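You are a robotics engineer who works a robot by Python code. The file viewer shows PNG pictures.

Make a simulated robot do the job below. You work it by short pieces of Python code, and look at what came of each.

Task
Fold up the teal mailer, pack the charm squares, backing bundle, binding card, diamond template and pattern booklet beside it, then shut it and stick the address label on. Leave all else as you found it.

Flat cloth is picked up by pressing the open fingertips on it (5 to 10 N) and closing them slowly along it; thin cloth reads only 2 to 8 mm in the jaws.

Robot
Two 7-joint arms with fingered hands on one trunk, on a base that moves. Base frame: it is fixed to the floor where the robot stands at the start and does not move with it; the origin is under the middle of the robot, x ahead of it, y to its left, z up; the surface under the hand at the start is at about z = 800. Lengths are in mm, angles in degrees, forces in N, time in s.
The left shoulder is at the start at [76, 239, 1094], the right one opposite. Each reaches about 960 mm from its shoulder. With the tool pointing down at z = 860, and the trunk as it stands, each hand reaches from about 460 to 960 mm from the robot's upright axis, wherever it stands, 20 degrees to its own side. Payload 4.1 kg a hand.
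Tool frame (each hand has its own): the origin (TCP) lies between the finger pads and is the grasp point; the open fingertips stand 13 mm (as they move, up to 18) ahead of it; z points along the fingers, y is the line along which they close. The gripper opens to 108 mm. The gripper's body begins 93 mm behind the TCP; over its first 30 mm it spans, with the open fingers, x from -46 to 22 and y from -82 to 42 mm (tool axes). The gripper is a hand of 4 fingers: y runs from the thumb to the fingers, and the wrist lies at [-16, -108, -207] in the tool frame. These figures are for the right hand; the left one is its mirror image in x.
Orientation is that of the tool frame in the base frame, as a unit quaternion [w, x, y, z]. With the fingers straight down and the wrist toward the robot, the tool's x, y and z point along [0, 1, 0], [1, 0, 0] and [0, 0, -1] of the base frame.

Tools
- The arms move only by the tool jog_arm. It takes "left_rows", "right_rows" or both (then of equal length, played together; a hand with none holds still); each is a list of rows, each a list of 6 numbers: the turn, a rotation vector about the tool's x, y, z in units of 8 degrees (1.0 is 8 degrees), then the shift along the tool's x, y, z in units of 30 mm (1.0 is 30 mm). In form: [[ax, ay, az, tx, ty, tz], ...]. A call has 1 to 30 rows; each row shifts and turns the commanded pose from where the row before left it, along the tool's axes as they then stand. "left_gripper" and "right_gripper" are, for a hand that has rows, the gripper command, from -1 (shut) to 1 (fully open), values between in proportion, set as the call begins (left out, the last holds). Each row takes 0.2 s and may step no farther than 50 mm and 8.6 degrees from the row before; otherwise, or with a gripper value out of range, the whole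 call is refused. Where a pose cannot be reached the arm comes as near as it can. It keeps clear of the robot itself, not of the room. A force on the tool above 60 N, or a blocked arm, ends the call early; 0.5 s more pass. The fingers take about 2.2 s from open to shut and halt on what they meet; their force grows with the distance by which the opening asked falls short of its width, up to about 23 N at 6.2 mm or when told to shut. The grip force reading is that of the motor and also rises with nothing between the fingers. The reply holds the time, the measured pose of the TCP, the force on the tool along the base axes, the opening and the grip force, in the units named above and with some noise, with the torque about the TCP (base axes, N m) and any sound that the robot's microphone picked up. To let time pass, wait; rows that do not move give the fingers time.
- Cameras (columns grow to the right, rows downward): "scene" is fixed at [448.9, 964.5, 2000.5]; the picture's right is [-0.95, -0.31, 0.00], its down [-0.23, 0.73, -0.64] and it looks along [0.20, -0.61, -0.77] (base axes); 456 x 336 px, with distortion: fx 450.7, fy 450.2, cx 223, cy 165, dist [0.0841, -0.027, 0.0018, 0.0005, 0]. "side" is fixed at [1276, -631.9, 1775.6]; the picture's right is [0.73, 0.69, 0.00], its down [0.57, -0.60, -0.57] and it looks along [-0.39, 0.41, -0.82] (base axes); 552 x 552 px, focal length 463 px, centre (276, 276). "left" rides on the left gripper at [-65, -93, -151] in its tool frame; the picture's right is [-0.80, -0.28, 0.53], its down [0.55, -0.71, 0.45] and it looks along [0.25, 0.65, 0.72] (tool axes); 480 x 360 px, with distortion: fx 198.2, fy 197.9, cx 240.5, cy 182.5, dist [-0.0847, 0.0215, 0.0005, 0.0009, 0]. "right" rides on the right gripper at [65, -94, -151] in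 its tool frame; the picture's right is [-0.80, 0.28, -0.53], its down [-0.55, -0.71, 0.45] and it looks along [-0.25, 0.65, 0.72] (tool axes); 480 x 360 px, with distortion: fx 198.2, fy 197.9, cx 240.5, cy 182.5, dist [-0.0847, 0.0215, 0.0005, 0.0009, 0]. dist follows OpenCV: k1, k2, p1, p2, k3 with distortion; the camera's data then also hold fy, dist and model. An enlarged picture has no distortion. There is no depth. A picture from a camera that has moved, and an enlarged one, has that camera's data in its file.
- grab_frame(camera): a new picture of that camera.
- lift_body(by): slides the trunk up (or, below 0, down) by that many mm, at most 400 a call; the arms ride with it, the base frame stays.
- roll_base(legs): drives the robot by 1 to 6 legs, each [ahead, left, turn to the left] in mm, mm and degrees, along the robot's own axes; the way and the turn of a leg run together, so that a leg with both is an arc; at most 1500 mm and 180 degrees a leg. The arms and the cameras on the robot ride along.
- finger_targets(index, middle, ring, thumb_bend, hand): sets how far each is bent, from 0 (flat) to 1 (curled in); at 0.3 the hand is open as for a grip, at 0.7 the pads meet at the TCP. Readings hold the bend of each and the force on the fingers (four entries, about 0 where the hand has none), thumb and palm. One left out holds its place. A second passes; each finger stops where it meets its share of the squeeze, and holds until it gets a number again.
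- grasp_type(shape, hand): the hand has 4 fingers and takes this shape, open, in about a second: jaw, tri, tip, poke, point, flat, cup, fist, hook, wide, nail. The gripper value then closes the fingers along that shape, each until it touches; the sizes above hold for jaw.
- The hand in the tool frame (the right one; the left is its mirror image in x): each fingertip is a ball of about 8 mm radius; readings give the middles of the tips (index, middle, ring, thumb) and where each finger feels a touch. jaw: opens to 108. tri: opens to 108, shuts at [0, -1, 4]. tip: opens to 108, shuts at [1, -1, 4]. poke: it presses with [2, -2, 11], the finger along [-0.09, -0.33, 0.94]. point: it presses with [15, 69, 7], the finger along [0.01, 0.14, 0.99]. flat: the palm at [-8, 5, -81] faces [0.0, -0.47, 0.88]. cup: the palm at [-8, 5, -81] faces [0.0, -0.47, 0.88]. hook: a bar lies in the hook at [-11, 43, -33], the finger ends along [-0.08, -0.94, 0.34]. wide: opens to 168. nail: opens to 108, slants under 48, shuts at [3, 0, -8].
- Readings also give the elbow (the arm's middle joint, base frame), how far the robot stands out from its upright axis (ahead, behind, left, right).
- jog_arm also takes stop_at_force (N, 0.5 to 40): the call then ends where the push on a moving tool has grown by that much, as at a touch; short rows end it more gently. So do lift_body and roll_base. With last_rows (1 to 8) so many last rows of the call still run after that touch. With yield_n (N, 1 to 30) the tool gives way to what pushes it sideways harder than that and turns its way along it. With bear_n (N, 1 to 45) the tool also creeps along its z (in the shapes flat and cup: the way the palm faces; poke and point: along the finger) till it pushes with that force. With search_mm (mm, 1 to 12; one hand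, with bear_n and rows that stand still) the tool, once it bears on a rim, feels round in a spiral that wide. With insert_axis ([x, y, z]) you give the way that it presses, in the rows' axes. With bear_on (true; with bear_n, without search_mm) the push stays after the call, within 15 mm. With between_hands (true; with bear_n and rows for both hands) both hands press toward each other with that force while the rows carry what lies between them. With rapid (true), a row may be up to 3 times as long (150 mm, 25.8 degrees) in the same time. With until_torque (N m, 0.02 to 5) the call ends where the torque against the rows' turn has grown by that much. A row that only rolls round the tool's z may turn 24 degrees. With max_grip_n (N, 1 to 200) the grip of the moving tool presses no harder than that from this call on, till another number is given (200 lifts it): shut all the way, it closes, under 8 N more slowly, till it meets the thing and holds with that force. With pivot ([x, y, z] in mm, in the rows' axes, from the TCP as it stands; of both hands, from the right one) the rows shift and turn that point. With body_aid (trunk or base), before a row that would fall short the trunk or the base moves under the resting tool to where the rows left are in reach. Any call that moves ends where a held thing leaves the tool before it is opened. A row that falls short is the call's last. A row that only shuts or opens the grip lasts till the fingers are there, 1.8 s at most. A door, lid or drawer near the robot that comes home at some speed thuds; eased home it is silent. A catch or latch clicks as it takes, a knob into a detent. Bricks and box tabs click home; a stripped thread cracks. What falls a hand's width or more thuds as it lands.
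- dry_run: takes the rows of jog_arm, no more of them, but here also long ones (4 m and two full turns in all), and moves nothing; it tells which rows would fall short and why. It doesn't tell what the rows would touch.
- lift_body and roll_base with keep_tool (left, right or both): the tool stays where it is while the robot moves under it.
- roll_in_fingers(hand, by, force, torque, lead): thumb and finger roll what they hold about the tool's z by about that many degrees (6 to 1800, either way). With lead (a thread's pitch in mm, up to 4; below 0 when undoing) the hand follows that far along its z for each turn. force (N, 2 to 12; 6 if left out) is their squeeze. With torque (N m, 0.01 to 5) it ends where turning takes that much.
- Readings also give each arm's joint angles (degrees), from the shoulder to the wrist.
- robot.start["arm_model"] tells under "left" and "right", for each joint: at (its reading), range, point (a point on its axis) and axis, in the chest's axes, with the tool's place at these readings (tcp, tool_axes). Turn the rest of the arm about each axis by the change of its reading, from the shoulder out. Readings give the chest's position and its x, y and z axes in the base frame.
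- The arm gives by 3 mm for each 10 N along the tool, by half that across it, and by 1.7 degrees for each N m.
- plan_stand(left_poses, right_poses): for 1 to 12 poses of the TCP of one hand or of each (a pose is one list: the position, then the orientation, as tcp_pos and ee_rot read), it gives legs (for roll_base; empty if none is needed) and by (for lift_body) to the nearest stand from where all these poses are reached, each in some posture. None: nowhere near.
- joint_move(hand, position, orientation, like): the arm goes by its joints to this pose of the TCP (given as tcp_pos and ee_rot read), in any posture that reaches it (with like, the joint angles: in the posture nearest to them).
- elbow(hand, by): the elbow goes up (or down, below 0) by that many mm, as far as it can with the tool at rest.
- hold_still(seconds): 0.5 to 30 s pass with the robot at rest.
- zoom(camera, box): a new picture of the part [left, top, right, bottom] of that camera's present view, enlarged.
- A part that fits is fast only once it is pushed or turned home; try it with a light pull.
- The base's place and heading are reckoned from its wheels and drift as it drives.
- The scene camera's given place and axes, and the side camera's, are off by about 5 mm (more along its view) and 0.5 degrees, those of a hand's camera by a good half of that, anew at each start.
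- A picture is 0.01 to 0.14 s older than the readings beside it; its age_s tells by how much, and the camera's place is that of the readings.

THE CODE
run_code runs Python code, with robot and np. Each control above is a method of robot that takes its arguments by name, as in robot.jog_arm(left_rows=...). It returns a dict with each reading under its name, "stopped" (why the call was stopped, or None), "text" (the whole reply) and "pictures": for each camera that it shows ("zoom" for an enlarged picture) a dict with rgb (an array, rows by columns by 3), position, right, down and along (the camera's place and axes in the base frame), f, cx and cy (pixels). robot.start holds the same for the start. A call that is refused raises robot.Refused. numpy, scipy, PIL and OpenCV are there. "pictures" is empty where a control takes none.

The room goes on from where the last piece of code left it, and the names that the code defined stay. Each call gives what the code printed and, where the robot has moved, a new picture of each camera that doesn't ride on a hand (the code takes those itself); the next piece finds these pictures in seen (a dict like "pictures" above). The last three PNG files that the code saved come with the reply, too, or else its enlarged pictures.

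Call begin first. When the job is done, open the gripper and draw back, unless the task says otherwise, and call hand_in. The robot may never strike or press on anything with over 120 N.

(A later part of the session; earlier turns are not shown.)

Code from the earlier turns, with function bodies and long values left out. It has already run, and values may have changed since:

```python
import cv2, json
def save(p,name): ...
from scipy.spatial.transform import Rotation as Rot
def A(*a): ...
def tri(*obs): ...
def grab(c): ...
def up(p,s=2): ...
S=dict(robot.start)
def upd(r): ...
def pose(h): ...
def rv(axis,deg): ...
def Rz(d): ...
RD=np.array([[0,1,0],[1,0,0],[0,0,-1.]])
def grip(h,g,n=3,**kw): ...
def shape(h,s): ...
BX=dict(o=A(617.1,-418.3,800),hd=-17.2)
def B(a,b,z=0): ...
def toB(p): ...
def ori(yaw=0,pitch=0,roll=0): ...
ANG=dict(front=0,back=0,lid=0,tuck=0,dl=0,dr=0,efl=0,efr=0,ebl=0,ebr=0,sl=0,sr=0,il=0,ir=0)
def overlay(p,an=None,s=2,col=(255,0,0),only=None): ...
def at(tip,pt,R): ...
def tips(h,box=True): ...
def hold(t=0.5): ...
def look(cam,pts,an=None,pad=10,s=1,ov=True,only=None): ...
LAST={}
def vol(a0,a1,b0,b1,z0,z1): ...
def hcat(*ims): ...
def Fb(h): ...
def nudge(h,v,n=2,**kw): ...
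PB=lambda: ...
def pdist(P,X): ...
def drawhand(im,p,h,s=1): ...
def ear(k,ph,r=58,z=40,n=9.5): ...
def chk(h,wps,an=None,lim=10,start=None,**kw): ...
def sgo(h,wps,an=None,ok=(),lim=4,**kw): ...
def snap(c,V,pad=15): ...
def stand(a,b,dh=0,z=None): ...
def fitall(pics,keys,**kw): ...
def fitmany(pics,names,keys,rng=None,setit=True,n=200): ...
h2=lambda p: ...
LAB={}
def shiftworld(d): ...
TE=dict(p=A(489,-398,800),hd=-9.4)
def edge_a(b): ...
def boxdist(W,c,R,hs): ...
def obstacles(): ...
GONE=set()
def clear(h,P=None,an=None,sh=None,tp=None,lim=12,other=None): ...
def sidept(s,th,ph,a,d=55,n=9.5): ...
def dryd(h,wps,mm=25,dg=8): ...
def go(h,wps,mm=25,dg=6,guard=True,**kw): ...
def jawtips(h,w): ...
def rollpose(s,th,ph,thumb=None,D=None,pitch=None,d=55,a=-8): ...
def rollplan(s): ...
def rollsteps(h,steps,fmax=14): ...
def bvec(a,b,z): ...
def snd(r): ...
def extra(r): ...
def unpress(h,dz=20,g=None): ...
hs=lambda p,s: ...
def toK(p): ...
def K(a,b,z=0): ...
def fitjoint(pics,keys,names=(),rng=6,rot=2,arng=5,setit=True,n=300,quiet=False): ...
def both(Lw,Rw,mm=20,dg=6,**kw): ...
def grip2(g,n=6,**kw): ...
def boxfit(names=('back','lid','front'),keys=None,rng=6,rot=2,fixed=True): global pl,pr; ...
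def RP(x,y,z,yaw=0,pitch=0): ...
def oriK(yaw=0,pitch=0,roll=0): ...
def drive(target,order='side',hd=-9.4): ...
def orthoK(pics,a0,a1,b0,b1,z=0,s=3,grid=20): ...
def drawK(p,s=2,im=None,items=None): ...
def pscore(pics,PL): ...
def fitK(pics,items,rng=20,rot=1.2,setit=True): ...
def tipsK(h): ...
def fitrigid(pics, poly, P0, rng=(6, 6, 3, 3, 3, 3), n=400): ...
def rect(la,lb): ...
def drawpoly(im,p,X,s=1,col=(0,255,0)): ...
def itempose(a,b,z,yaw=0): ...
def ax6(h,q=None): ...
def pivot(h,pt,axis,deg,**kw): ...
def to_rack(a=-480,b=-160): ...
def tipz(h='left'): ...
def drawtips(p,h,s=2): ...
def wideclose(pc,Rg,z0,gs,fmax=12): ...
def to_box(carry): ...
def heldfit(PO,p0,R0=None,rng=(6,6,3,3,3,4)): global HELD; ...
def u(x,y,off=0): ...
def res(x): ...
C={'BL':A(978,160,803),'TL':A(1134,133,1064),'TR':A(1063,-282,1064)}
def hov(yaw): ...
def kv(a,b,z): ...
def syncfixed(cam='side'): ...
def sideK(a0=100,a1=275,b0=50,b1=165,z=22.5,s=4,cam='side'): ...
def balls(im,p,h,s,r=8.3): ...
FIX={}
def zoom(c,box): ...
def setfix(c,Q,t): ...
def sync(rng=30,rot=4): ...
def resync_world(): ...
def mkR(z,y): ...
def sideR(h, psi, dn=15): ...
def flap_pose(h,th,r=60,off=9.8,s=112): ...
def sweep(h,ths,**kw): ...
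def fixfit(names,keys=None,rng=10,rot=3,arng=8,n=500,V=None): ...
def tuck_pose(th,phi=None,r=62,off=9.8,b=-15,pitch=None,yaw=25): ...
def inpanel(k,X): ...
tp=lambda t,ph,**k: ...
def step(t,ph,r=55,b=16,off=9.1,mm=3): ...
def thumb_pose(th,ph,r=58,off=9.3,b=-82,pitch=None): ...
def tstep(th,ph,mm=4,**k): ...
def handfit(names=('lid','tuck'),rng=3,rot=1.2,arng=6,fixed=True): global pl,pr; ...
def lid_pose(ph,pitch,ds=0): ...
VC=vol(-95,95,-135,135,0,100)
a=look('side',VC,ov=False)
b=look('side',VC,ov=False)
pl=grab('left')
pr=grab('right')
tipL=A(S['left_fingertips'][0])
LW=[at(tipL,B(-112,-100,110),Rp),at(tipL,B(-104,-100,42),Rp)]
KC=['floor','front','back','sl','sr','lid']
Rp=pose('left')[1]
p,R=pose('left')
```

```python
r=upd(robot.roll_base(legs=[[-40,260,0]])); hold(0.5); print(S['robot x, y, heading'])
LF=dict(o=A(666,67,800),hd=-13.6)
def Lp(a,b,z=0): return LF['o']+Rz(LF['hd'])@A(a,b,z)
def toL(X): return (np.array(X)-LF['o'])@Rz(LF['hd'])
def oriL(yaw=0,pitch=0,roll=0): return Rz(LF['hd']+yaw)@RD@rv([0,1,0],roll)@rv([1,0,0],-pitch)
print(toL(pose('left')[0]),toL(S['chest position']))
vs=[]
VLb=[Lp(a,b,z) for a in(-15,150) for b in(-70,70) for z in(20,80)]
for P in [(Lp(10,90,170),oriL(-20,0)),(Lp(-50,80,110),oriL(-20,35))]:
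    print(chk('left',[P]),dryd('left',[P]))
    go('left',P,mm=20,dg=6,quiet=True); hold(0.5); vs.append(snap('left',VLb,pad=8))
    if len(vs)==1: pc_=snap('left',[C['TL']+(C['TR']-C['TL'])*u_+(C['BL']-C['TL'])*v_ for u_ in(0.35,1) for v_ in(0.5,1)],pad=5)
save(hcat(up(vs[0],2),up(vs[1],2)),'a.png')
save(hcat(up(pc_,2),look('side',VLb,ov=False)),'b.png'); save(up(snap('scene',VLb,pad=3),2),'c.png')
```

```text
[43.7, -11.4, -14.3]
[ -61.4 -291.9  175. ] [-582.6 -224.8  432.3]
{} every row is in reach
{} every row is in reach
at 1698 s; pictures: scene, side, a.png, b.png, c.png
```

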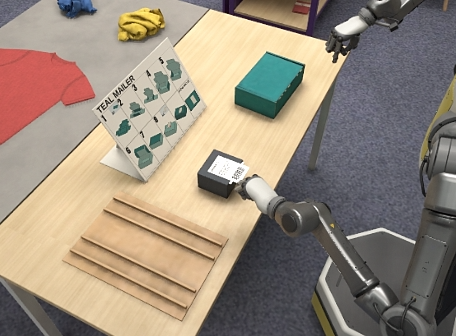

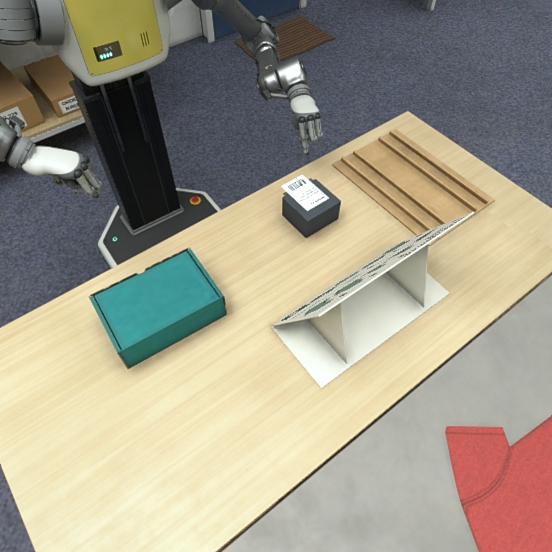

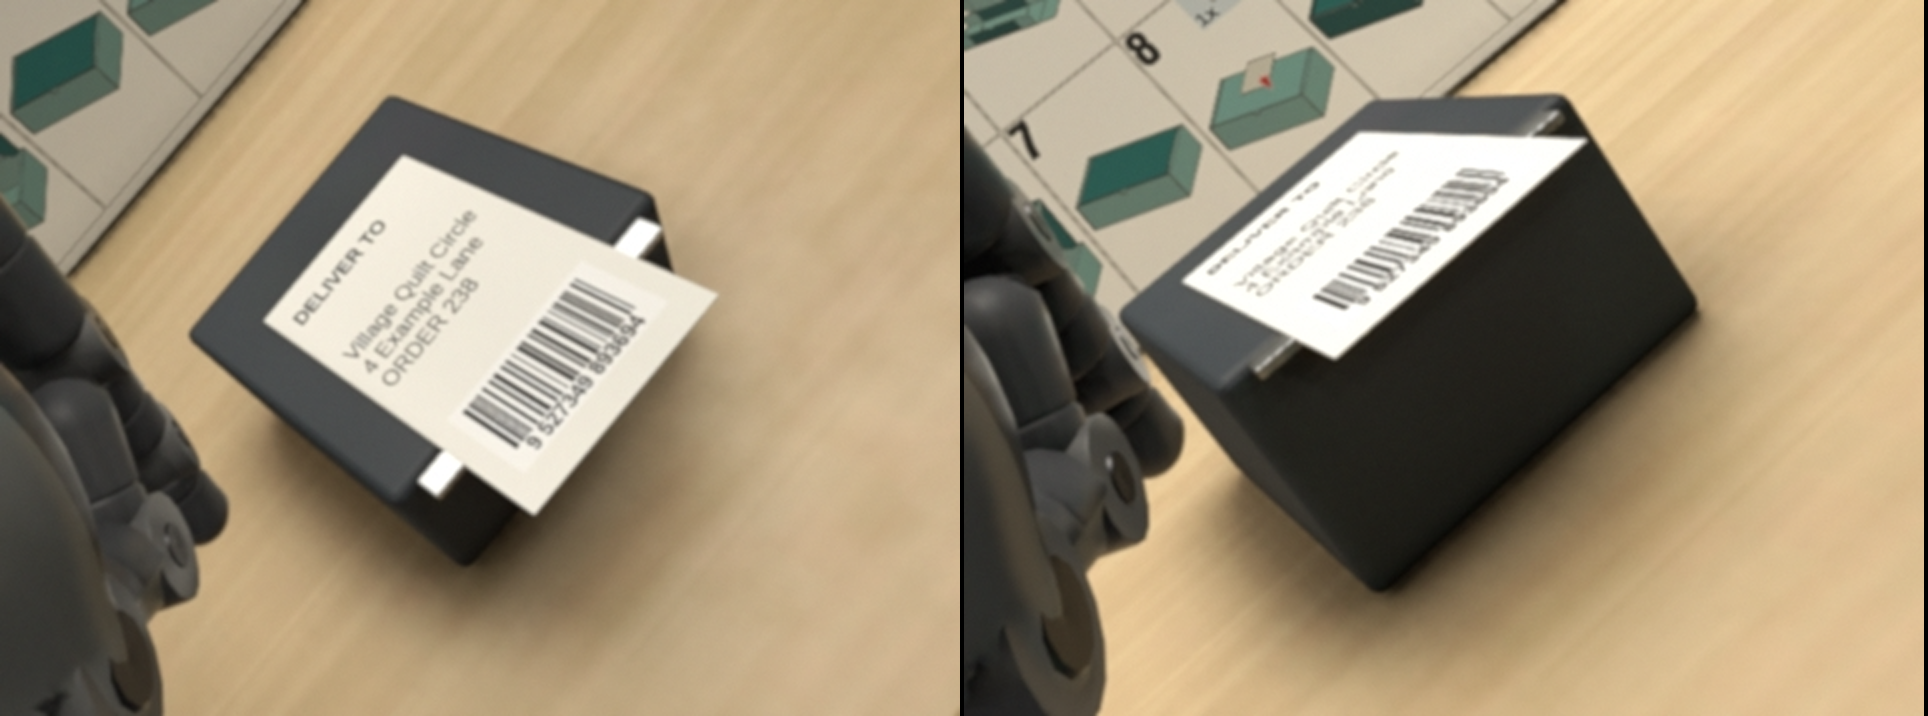

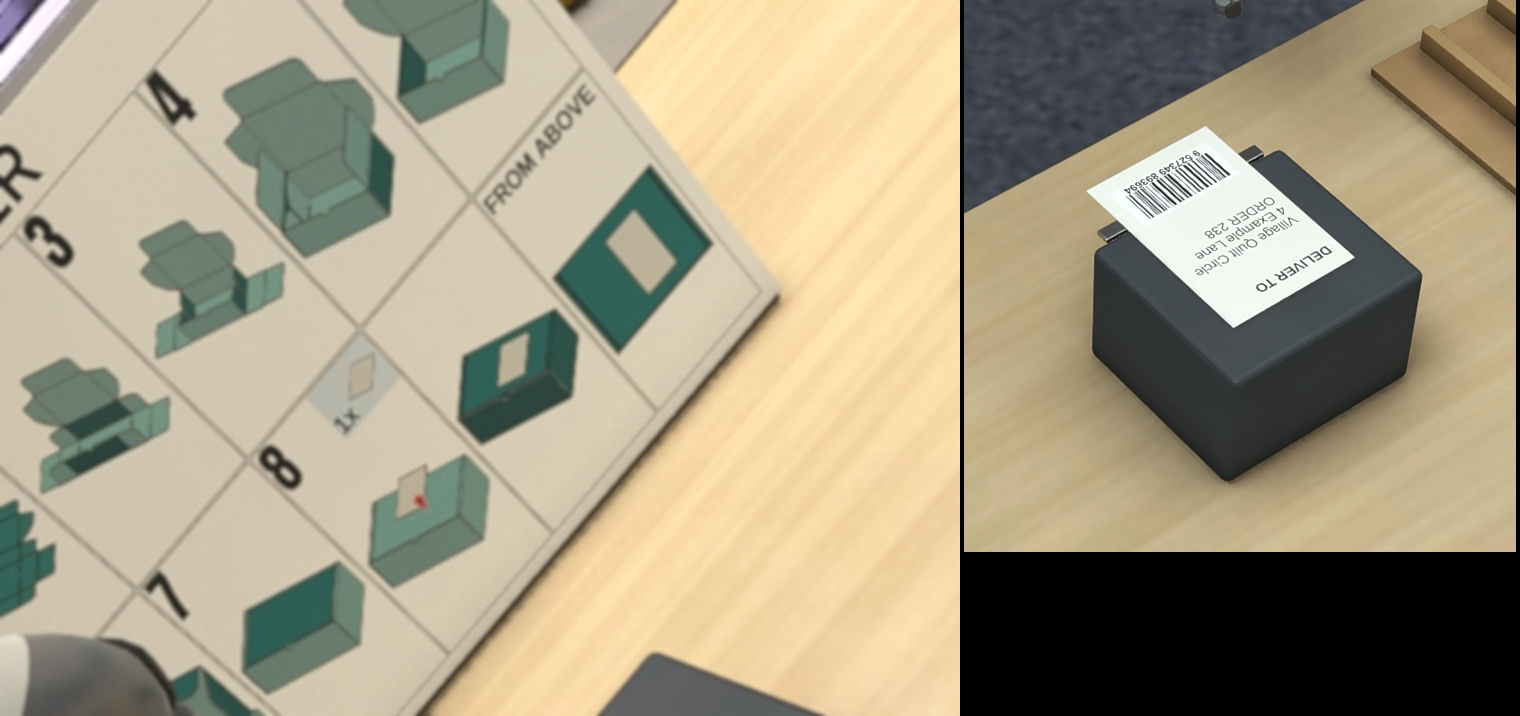

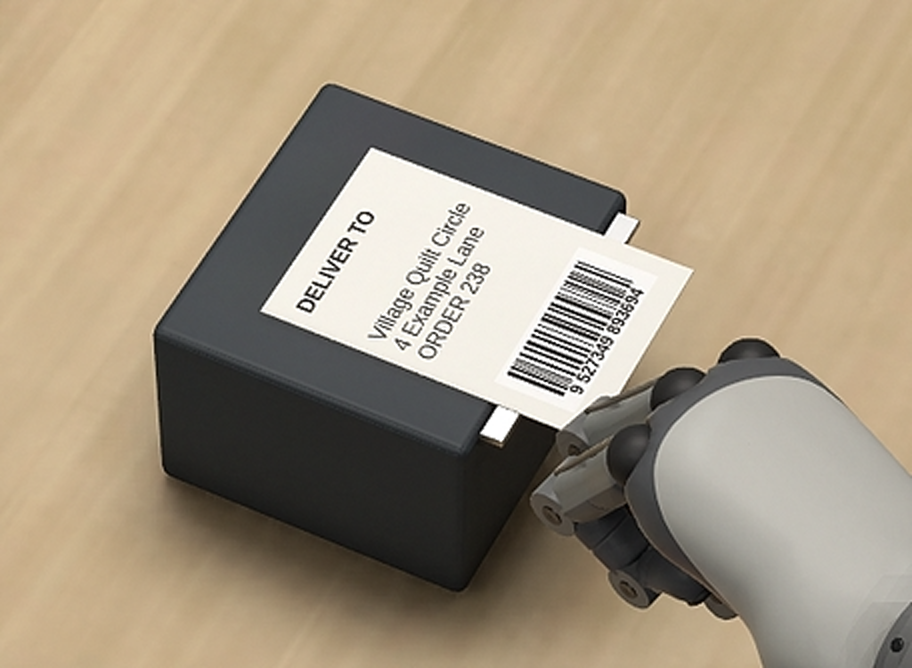

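```python
H=cv2.getPerspectiveTransform(np.float32([[555,278],[651,164],[714,244],[619,355]]),np.float32([[86,129],[86,-129],[-86,-129],[-86,129]]))
q=cv2.perspectiveTransform(np.float32([[[605,240],[633,208],[677,263],[649,295]]]),H)[0]; print(q,q.mean(0))
pts={}
for k,q0,q1 in [('FL',(534,515),(1337,360)),('FR',(719,294),(1588,139)),('BR',(404,155),(1357,131)),('BL',(264,321),(1182,282)),('barL',(437,496),(1262,378)),('pFLb',(466,566),(1380,590))]:
    X,e=tri((vs[0],u(*q0)),(vs[1],u(*q1,964))); pts[k]=X; print(k,toL(X),np.round(e,1))
LB=np.array([[-57.2,-38,0],[-57.2,38,0],[57.2,38,0],[57.2,-38,0.]])
cen=np.mean([pts[k] for k in('FL','FR','BR','BL')],0)
Pl=fitrigid(vs,LB,(cen,Rz(LF['hd'])),rng=(2,2,2,1,1,2)); print(toL(Pl[0]+LB@Pl[1].T))
save(hcat(*[drawpoly(up(v,2).copy(),v,Pl[0]+LB@Pl[1].T,2) for v in vs]),'a.png')
print(toL(TE['p']),TE['hd'])
```

```text
[[ 62.5  17.6]
 [ 61.2 -56.3]
 [-58.4 -56.3]
 [-57.4  18.5]] [  2.  -19.1]
FL [-8.6 33.4 75.5] [0.9 0.9]
FR [ -7.3 -43.   76.1] [1. 1.]
BR [105.5 -39.7  77.9] [0.6 0.6]
BL [105.4  36.   76.4] [0.7 0.7]
barL [16.7 45.6 72.5] [0.7 0.7]
pFLb [25.2 54.4  2.3] [1. 1.]
fit [-0.1  0.3  0.8 -0.5  0.1  0.8] 0.97
[[ -8.  -41.8  77.7]
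 [ -9.1  34.2  77. ]
 [105.3  35.7  76.8]
 [106.4 -40.2  77.5]]
[ -85.7 -500.6    0. ] -13.81072077087152
at 1698 s; pictures: a.png
```

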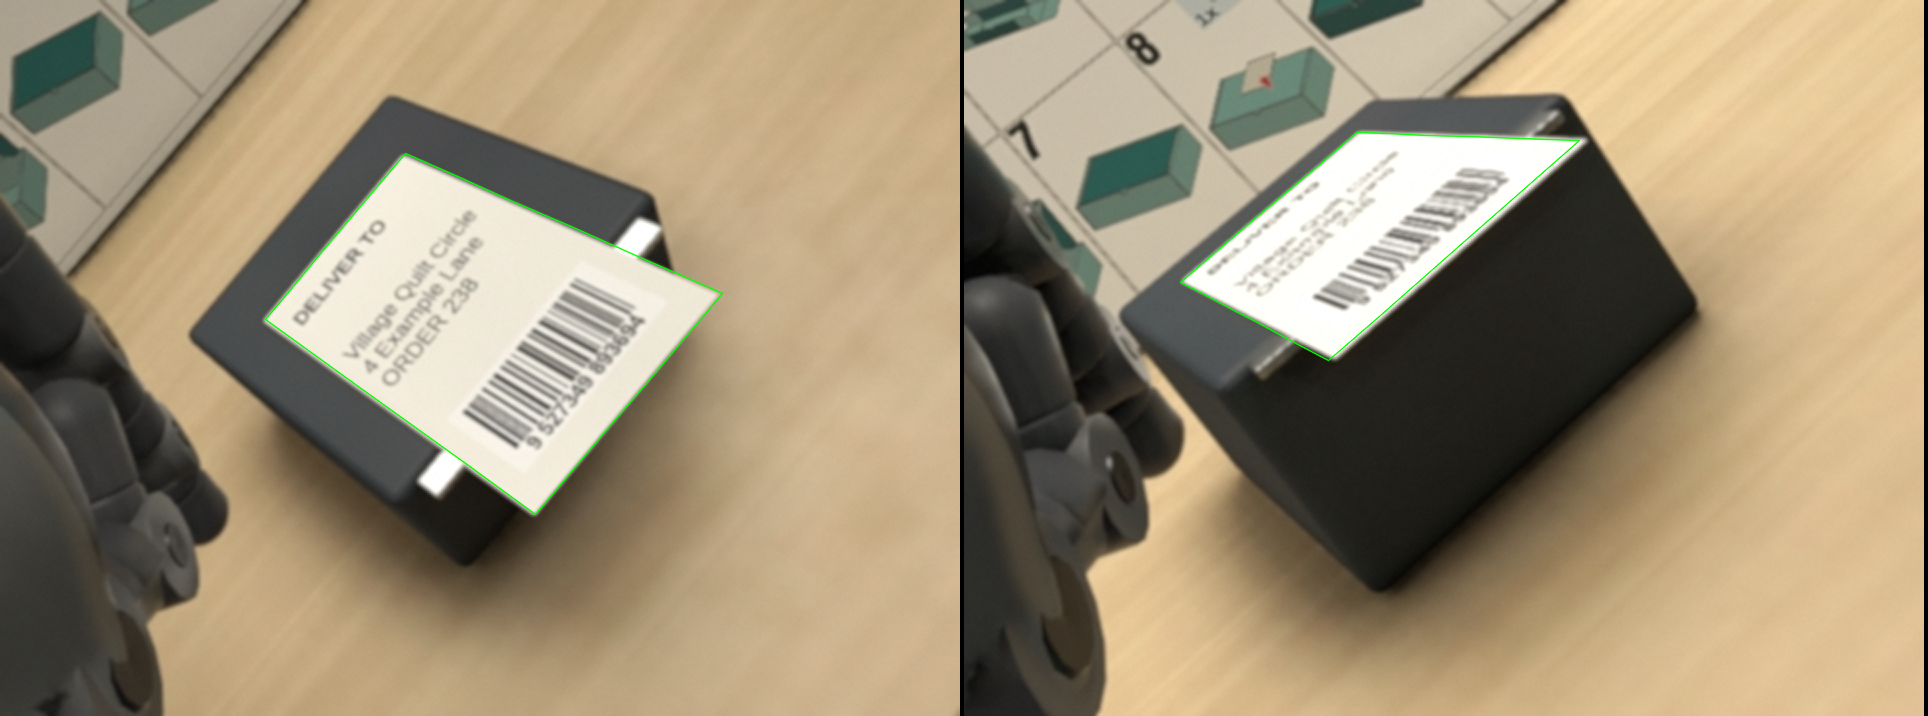

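```python
cenL=Pl[0]; LF['hd']+=0.8; LF['o']=A(cenL[0],cenL[1],800)-Rz(LF['hd'])@A(57.2,0,0)   # origin: middle of the free edge
sh=LF['o']-A(666,67,800)
for k in LAB: LAB[k]=LAB[k]+sh
TE['p']=TE['p']+sh
GONE.add('label')
go('left',(Lp(-80,30,130),oriL(-10,50)),mm=20,quiet=True)
shape('left','tri'); grip('left',-0.5,7); print(S['left_gripper_width'],S['left_fingertips'])
for pi in (85,78,70):
    W=[(Lp(-60,0,95),oriL(0,pi)),(Lp(-35,0,73.5),oriL(0,pi)),(Lp(9,0,73.5),oriL(0,pi))]
    print(pi,chk('left',W,lim=25),dryd('left',W+[(Lp(-100,0,80),oriL(0,pi))]))
```

```text
27.7 [[-8.8, 20.8, 3.8], [10.9, 21.2, 3.9], [26.3, -6.5, -59.4], [1.1, -22.3, 3.0]]
85 {'table:th1': 21.0, 'printer:th3': -0.0} every row is in reach
78 {'printer:th3': 3.0} every row is in reach
70 {'printer:idx3': 16.0, 'printer:th3': 6.0} every row is in reach
at 1705 s; pictures: scene, side
```

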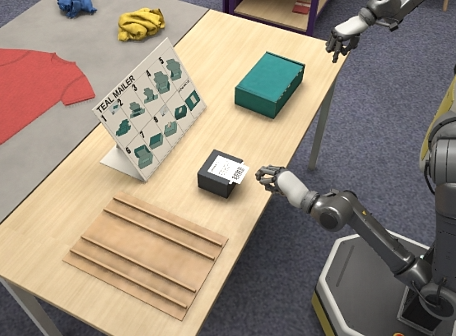

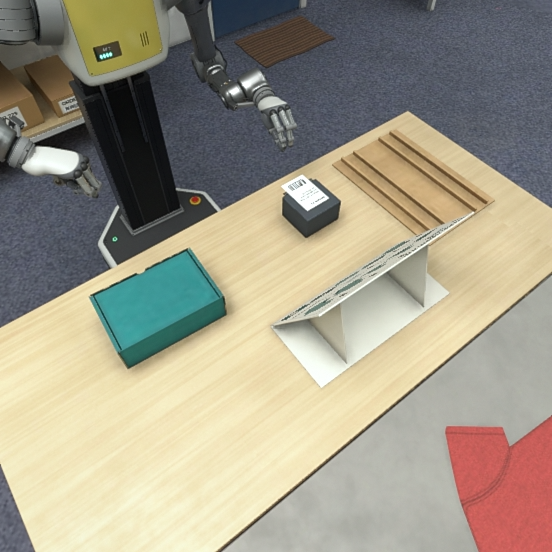

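```python
Rl=oriL(0,82)
go('left',[(Lp(-60,0,95),Rl),(Lp(-22,0,73.5),Rl)],mm=12,dg=5,quiet=True,stop_at_force=5); hold(0.5)
print(toL(pose('left')[0]),toL(tips('left',False)),Fb('left'))
VP=[Lp(a,b,z) for a in(-60,120) for b in(-60,60) for z in(20,110)]
z=snap('left',[Lp(a,b,z) for a in(-40,110) for b in(-45,45) for z in(45,100)],pad=5)
save(hcat(balls(drawpoly(up(z,2).copy(),z,Pl[0]+LB@Pl[1].T-A(0,0,3.5),2),z,'left',2),up(snap('scene',VP,pad=3),2)),'a.png')
```

```text
[-21.    1.4  73.4] [[-14.4  -7.4  93.5]
 [-14.3  12.3  93.9]
 [-80.8  27.6  75.1]
 [-21.1   2.5  50.9]] [ 0.6  1.  -0.4]
at 1710 s; pictures: scene, side, a.png
```

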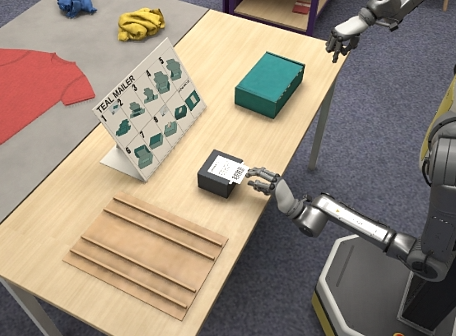

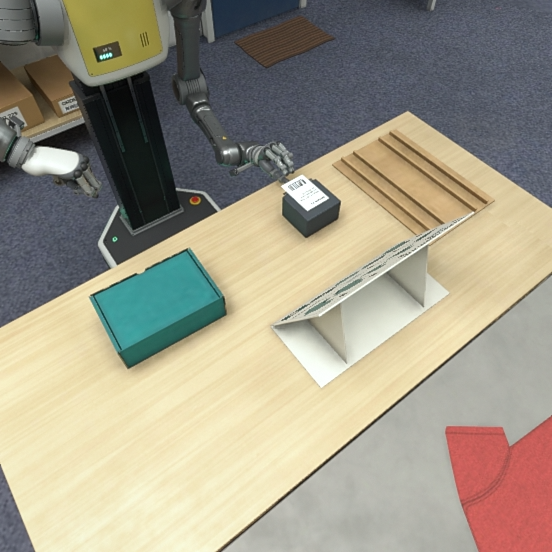

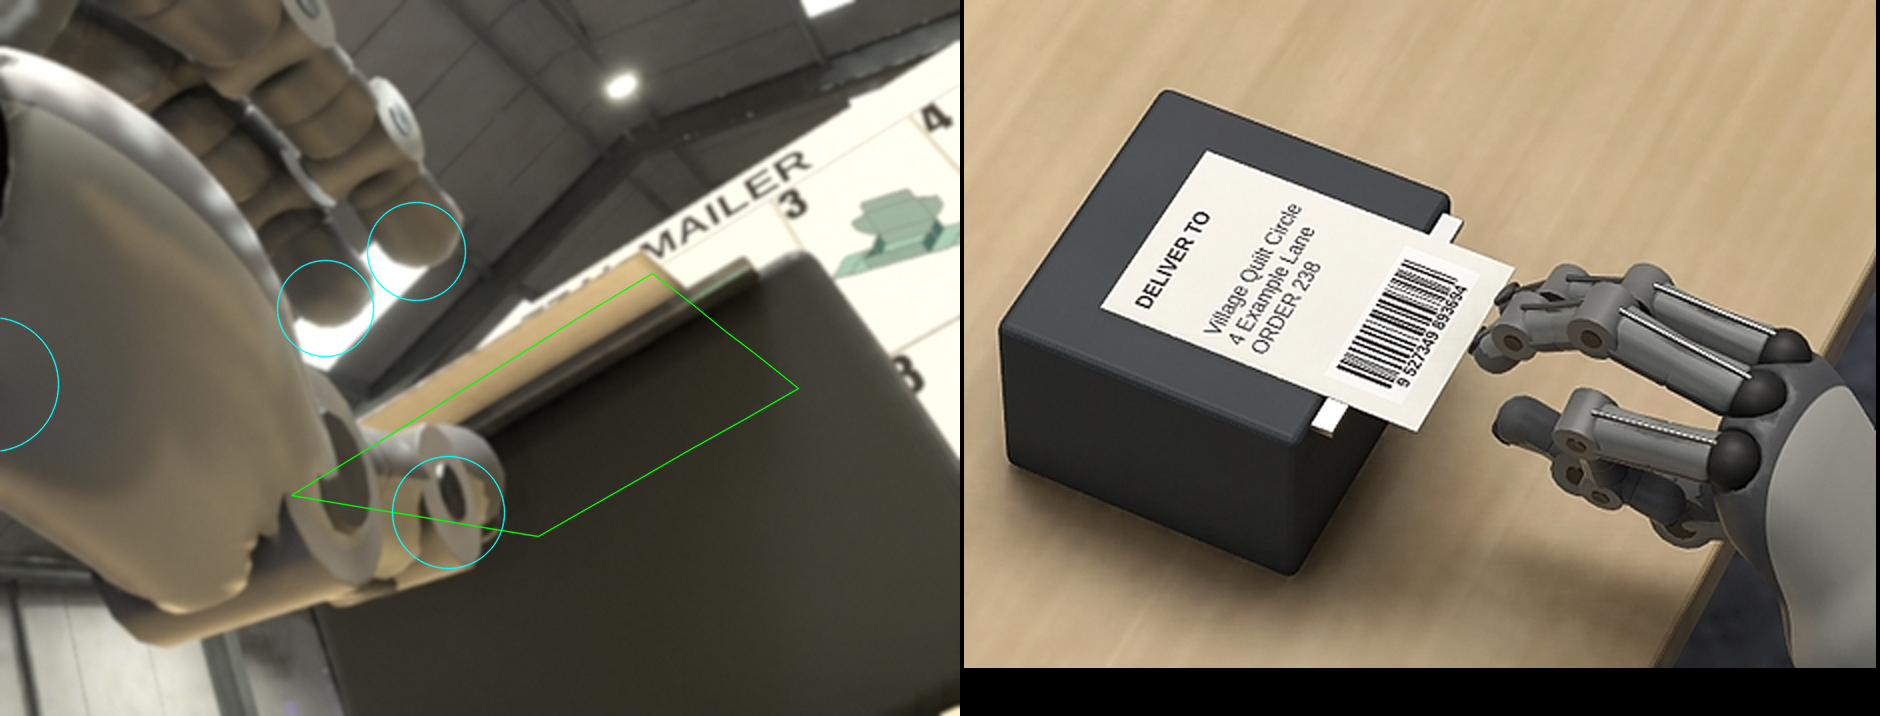

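```python
go('left',(Lp(9,-0.5,74),Rl),mm=5,quiet=True,stop_at_force=2.5); hold(0.3)
print(toL(tips('left',False)),S['left_finger forces'])
a=snap('scene',VP,pad=3)
grip('left',-1,8,max_grip_n=12); hold(0.5)
print(S['left_gripper_width'],toL(tips('left',False)),S['left_finger forces'],Fb('left'))
z=snap('left',[Lp(a_,b,z) for a_ in(-40,110) for b in(-45,45) for z in(45,100)],pad=5)
save(hcat(up(a,1.3),up(snap('scene',VP,pad=3),1.3),up(z,1.3)),'a.png')
```

```text
Traceback (most recent call last):
  File "code202", line 1, in <module>
    go('left',(Lp(9,-0.5,74),Rl),mm=5,quiet=True,stop_at_force=2.5); hold(0.3)
                                                                     ~~~~^^^^^
  File "code15", line 7, in hold
    r=upd(robot.hold_still(seconds=t)); return r
          ~~~~~~~~~~~~~~~~^^^^^^^^^^^
Refused: 0.3 is not a number from 0.5 to 30
at 1712 s; pictures: scene, side
```

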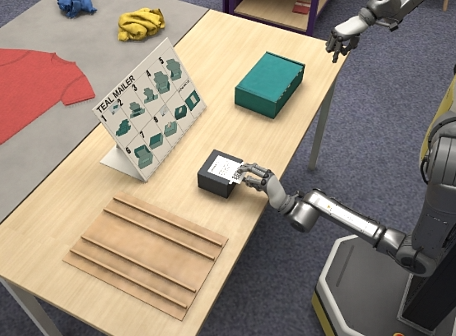

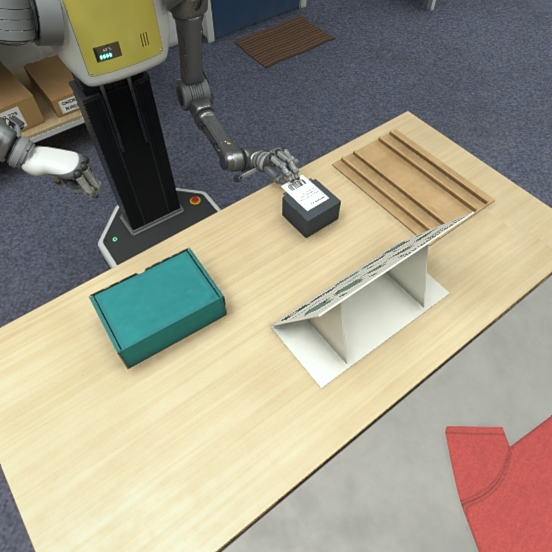

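```python
hold(0.5); print(toL(tips('left',False)),S['left_finger forces'])
a=snap('scene',VP,pad=3)
grip('left',-1,8,max_grip_n=12); hold(0.5)
print(S['left_gripper_width'],toL(tips('left',False)),S['left_finger forces'],Fb('left'))
z=snap('left',[Lp(a_,b,z) for a_ in(-40,110) for b in(-45,45) for z in(45,100)],pad=5)
save(hcat(up(a,1.3),up(snap('scene',VP,pad=3),1.3),up(z,1.3)),'a.png')
```

```text
[[ 14.4 -10.2  94.9]
 [ 14.5   9.5  95.3]
 [-52.1  24.8  76.5]
 [  7.6  -0.3  52.3]] [0.1, 0.1, 0.0, 0.1, 0.1, 0.0]
0.7 [[ 13.6 -10.7  81.7]
 [ 11.3   9.   81.5]
 [-62.4  25.8  80.9]
 [  9.8  -4.1  70.4]] [5.4, 3.5, 0.1, 0.0, 7.6, 0.0] [0.6 0.2 2.4]
at 1716 s; pictures: scene, side, a.png
```

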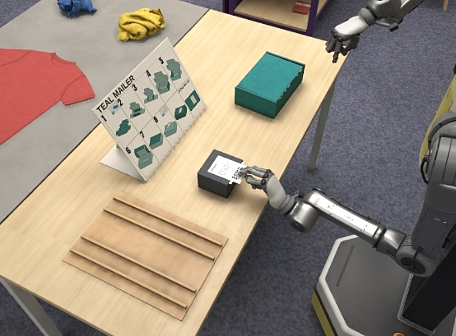

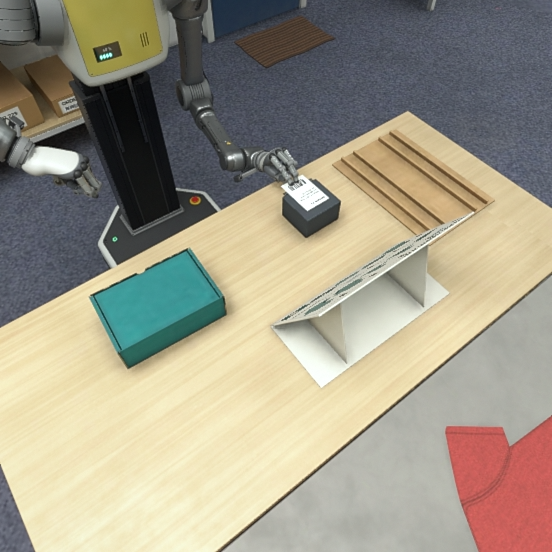

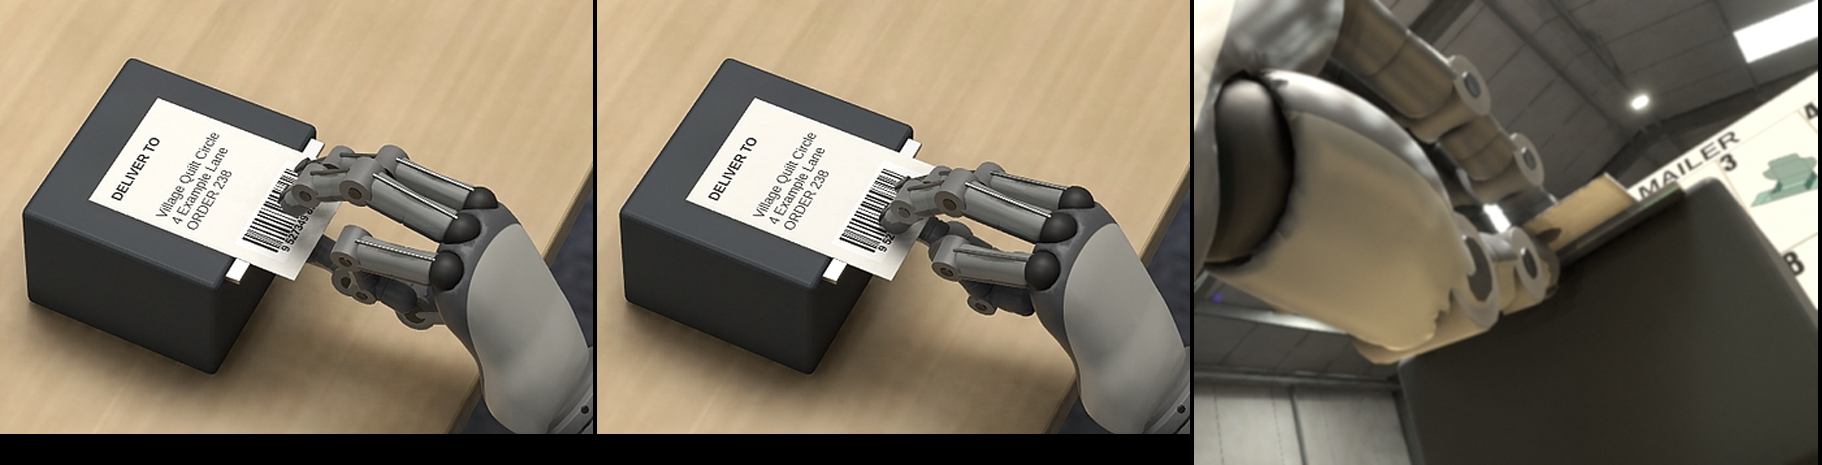

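```python
def lv(a,b,z): return Rz(LF['hd'])@A(a,b,z)
nudge('left',lv(0,0,1.5),2); print(Fb('left'),S['left_finger forces'])
for i in range(5):
    r=nudge('left',lv(-2.5,0,0.5),3); F=Fb('left'); print(toL(pose('left')[0]),F,S['left_finger forces'],S['left_gripper_width'])
    if np.linalg.norm(F)>6 or r['stopped']: break
z=snap('left',[Lp(a_,b,z) for a_ in(-40,110) for b in(-45,45) for z in(45,100)],pad=5)
save(hcat(up(snap('scene',VP,pad=3),1.5),snap('side',VP,pad=3)['rgb'],up(z,1.3)),'a.png')
```

```text
[-0.4  0.5  0.1] [4.6, 3.3, 0.0, 0.1, 7.9, 0.1]
[ 3.7 -1.3 77.5] [ 0.8  0.1 -0.8] [5.1, 3.8, 0.0, 0.0, 8.6, 0.0] 0.4
[ 2.7 -2.7 77.2] [ 0.8 -0.1  0.2] [5.0, 3.4, 0.0, 0.1, 8.1, 0.0] 1.0
[-0.2 -2.3 78.2] [ 0.1 -0.3  0.2] [5.3, 3.5, 0.0, 0.0, 8.6, 0.0] 0.0
[-0.7 -2.7 79. ] [ 0.2  0.1 -0.2] [5.4, 3.3, 0.0, 0.1, 8.4, 0.0] 0.1
[-3.3 -2.  79.6] [-0.4  0.2  0.1] [5.6, 3.6, 0.0, 0.1, 8.9, 0.0] 0.0
at 1723 s; pictures: scene, side, a.png
```

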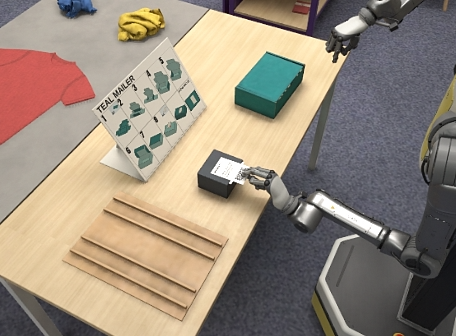

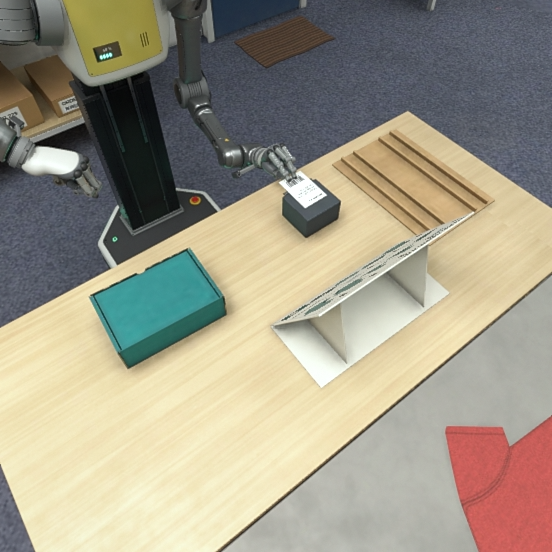

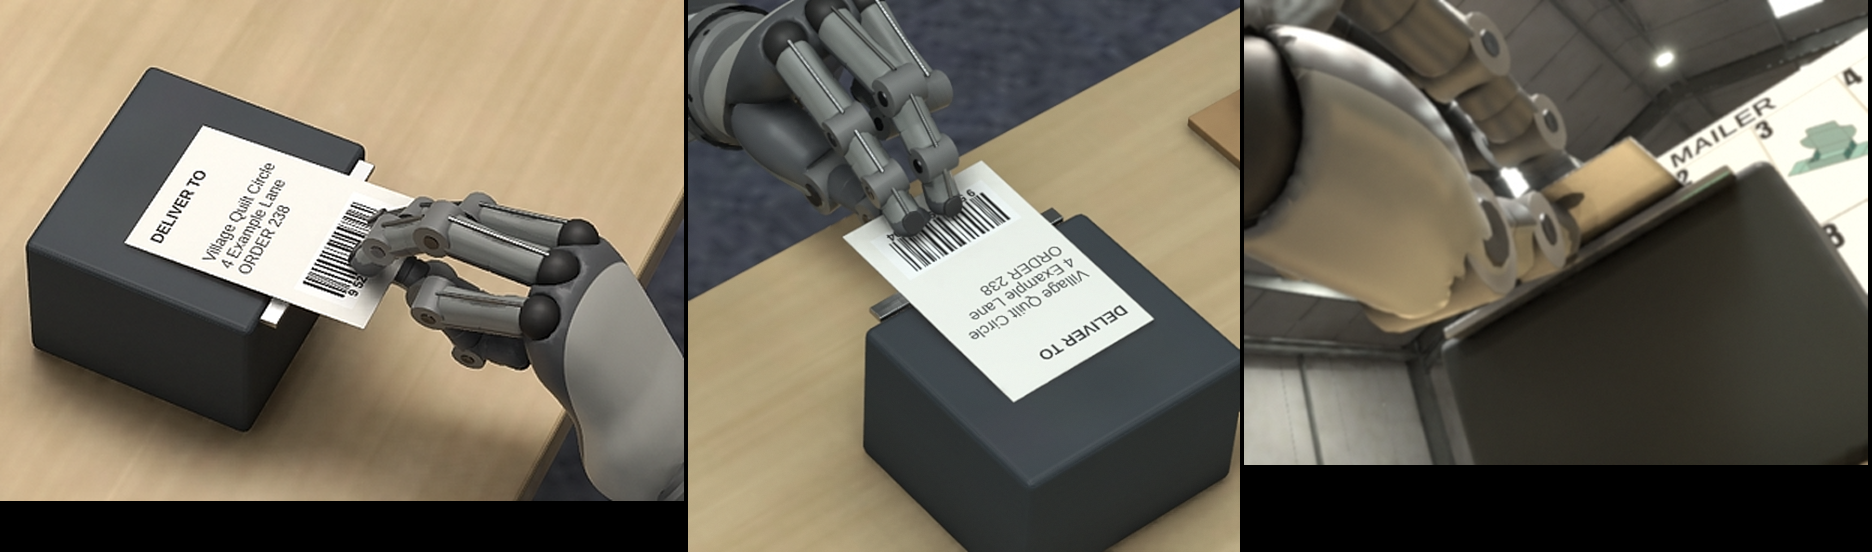

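```python
nudge('left',lv(-15,0,15),5); nudge('left',lv(-10,0,45),8); hold(1)
print(toL(pose('left')[0]),Fb('left'),S['left_finger forces'],S['left_fingertips'])
VQ=[Lp(a,b,z) for a in(-70,110) for b in(-60,60) for z in(70,170)]
z=snap('left',[pose('left')[0]+lv(a_,b,z) for a_ in(-20,115) for b in(-45,45) for z in(-60,20)],pad=5)
sc_=snap('scene',VQ,pad=3); sd_=snap('side',VQ,pad=3)
save(hcat(up(sc_,1.5),sd_['rgb'],up(z,1.3)),'a.png')
```

```text
[-28.9  -1.4 140.5] [-0.2 -0.1  0.4] [5.0, 3.7, 0.0, 0.0, 8.7, 0.0] [[-10.0, 5.6, 3.5], [9.3, 7.7, 4.0], [27.3, -3.9, -70.5], [-1.2, -6.0, 2.6]]
at 1727 s; pictures: scene, side, a.png
```

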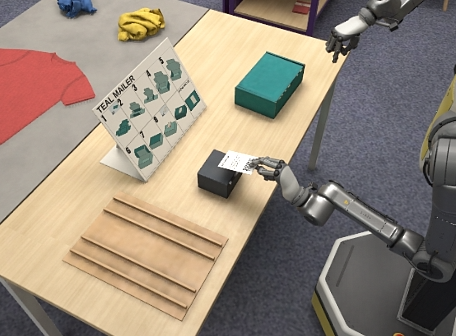

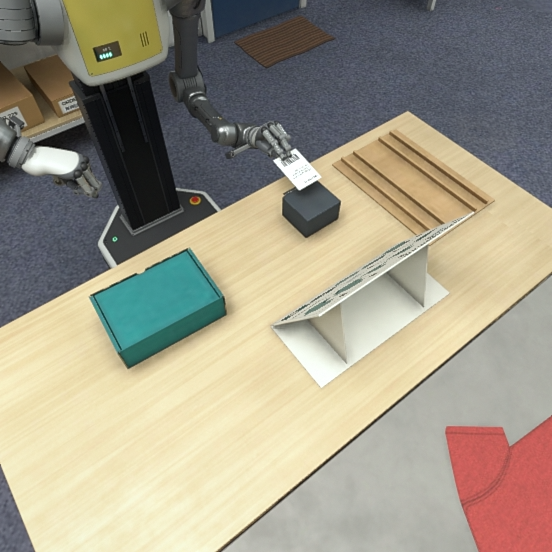

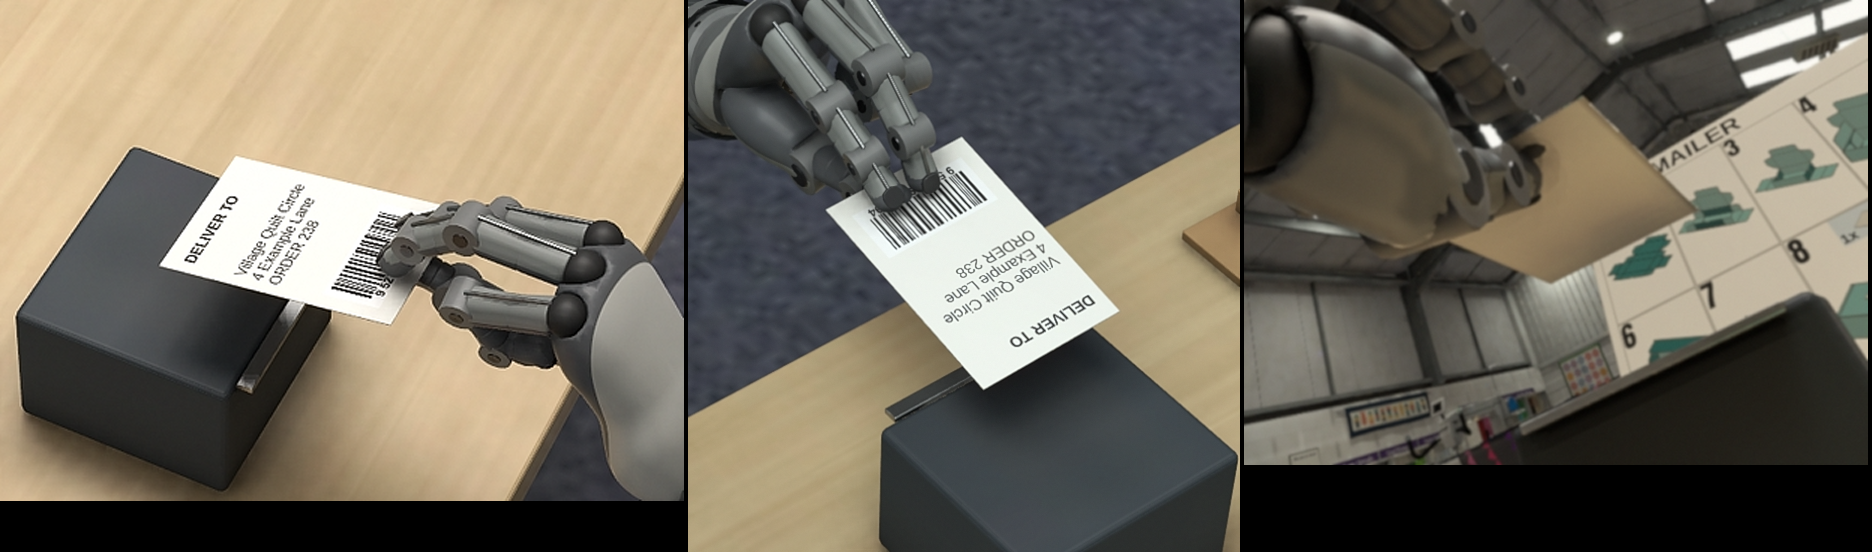

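```python
go('left',(Lp(-35,0,200),oriL(0,72)),mm=12,dg=3,quiet=True)
x,y,hd=S['robot x, y, heading']; d=(B(-640,-150)-A(x,y,0))@Rz(hd); print(d)
r=upd(robot.roll_base(legs=[[0,float(d[1]),0],[float(d[0]),0,0]])); hold(0.5); print(S['robot x, y, heading'],r['stopped'],S['left_finger forces'])
print(toB(pose('left')[0]),toB(pose('right')[0]))
RW=[(B(0,-230,190),ori(85,0))]; print(chk('right',RW),dryd('right',RW))
sgo('right',RW,mm=20,dg=6,quiet=True)
pl=grab('left');pr=grab('right')
fitjoint([pr],KC,[],rng=16,rot=3,n=700)
save(hcat(overlay(pl,s=2),overlay(pr,s=2)),'a.png')
```

```text
[  57.3 -360.5  800. ]
[10.3, -371.3, -14.4] None [5.5, 4.0, 0.0, 0.0, 9.5, 0.0]
[-118.1  111.4  199.6] [-143.2 -380.6  230.7]
{} every row is in reach
(array([ 662.6, -435.8,  800. ]), -18.46, {}, 0.46)
at 1738 s; pictures: scene, side, a.png
```

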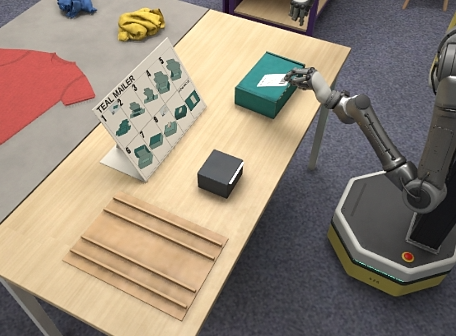

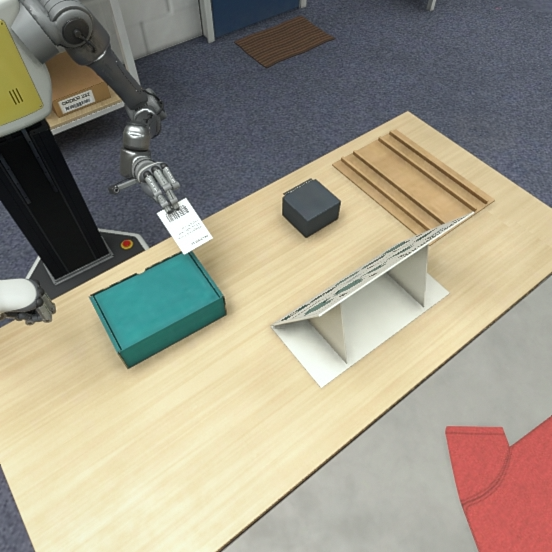

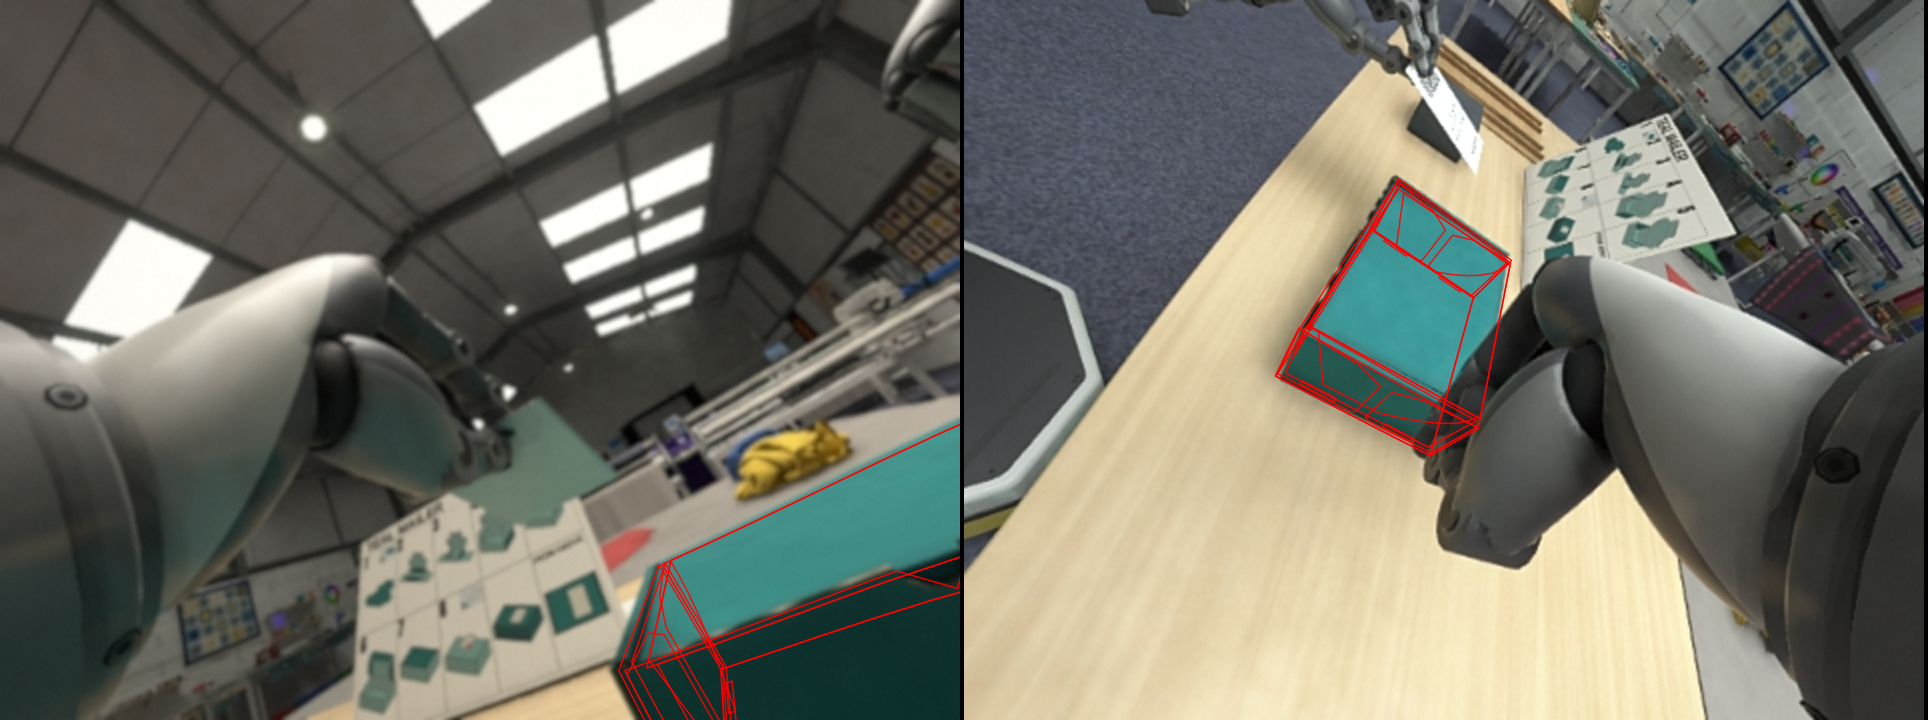

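```python
P=(B(-38,-19,165),ori(0,64)); print(chk('left',[P,(B(-38,-19,130),ori(0,64))]),dryd('left',[P,(B(-38,-19,115),ori(0,64)),(B(-110,-19,125),ori(0,64))]))
sgo('left',P,mm=12,dg=3,quiet=True); hold(0.5)
pr=grab('right'); pl=grab('left')
fitjoint([pr,pl],KC,[],rng=5,rot=1.5,n=400)
def sync2(rng=15,rot=2.5):
    V=vol(-110,110,-150,150,0,170)
    for c in('side','scene'):
        look(c,V,ov=False)
        o,hd,_,sc=fitjoint([LAST[c]],KC,[],rng=rng,rot=rot,setit=False,n=700,quiet=True)
        Q=Rz(BX['hd']-hd); t=BX['o']-Q@o; Q0,t0=FIX[c]
        setfix(c,Q@Q0,Q@t0+t); print(c,BX['o']-o,round(BX['hd']-hd,2),sc); look(c,V,ov=False)
sync2(); resync_world()
p,R=pose('left')
def labfit(P0,rng=(5,5,6,5,6,4),pics=None):
    pics=pics or PB()+[snap('right',[B(a,b,z) for a in(-90,90) for b in(-80,50) for z in(80,160)],pad=5)]
    Pi=fitrigid(pics,LB,P0,rng=rng,n=600); X=Pi[0]+LB@Pi[1].T
    print(toB(X),np.degrees(Rot.from_matrix(Rz(-BX['hd'])@Pi[1]).as_rotvec()))
    save(hcat(*[drawpoly(overlay(q,s=1,only=['lid']),q,X) for q in pics]),'a.png'); return Pi
R0l=Rz(BX['hd'])@rv([0,1,0],30)
Pi=labfit((p+R0l@A(48,0,0),R0l))
```

```text
{} every row is in reach
(array([ 664.1, -436.5,  800. ]), -17.55, {}, 0.32)
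side [-3.9 -6.3  0. ] 0.26 0.41
scene [-0.1 -5.1  0. ] 0.67 0.47
fit [ 4.  -0.4 -0.3  1.2  1.9  0.1] 0.89
[[-44.7 -58.1 169.4]
 [-43.9  17.8 170.9]
 [ 53.2  18.1 110.5]
 [ 52.5 -57.9 109. ]] [ 1.2 31.9 -0.2]
at 1742 s; pictures: scene, side, a.png
```

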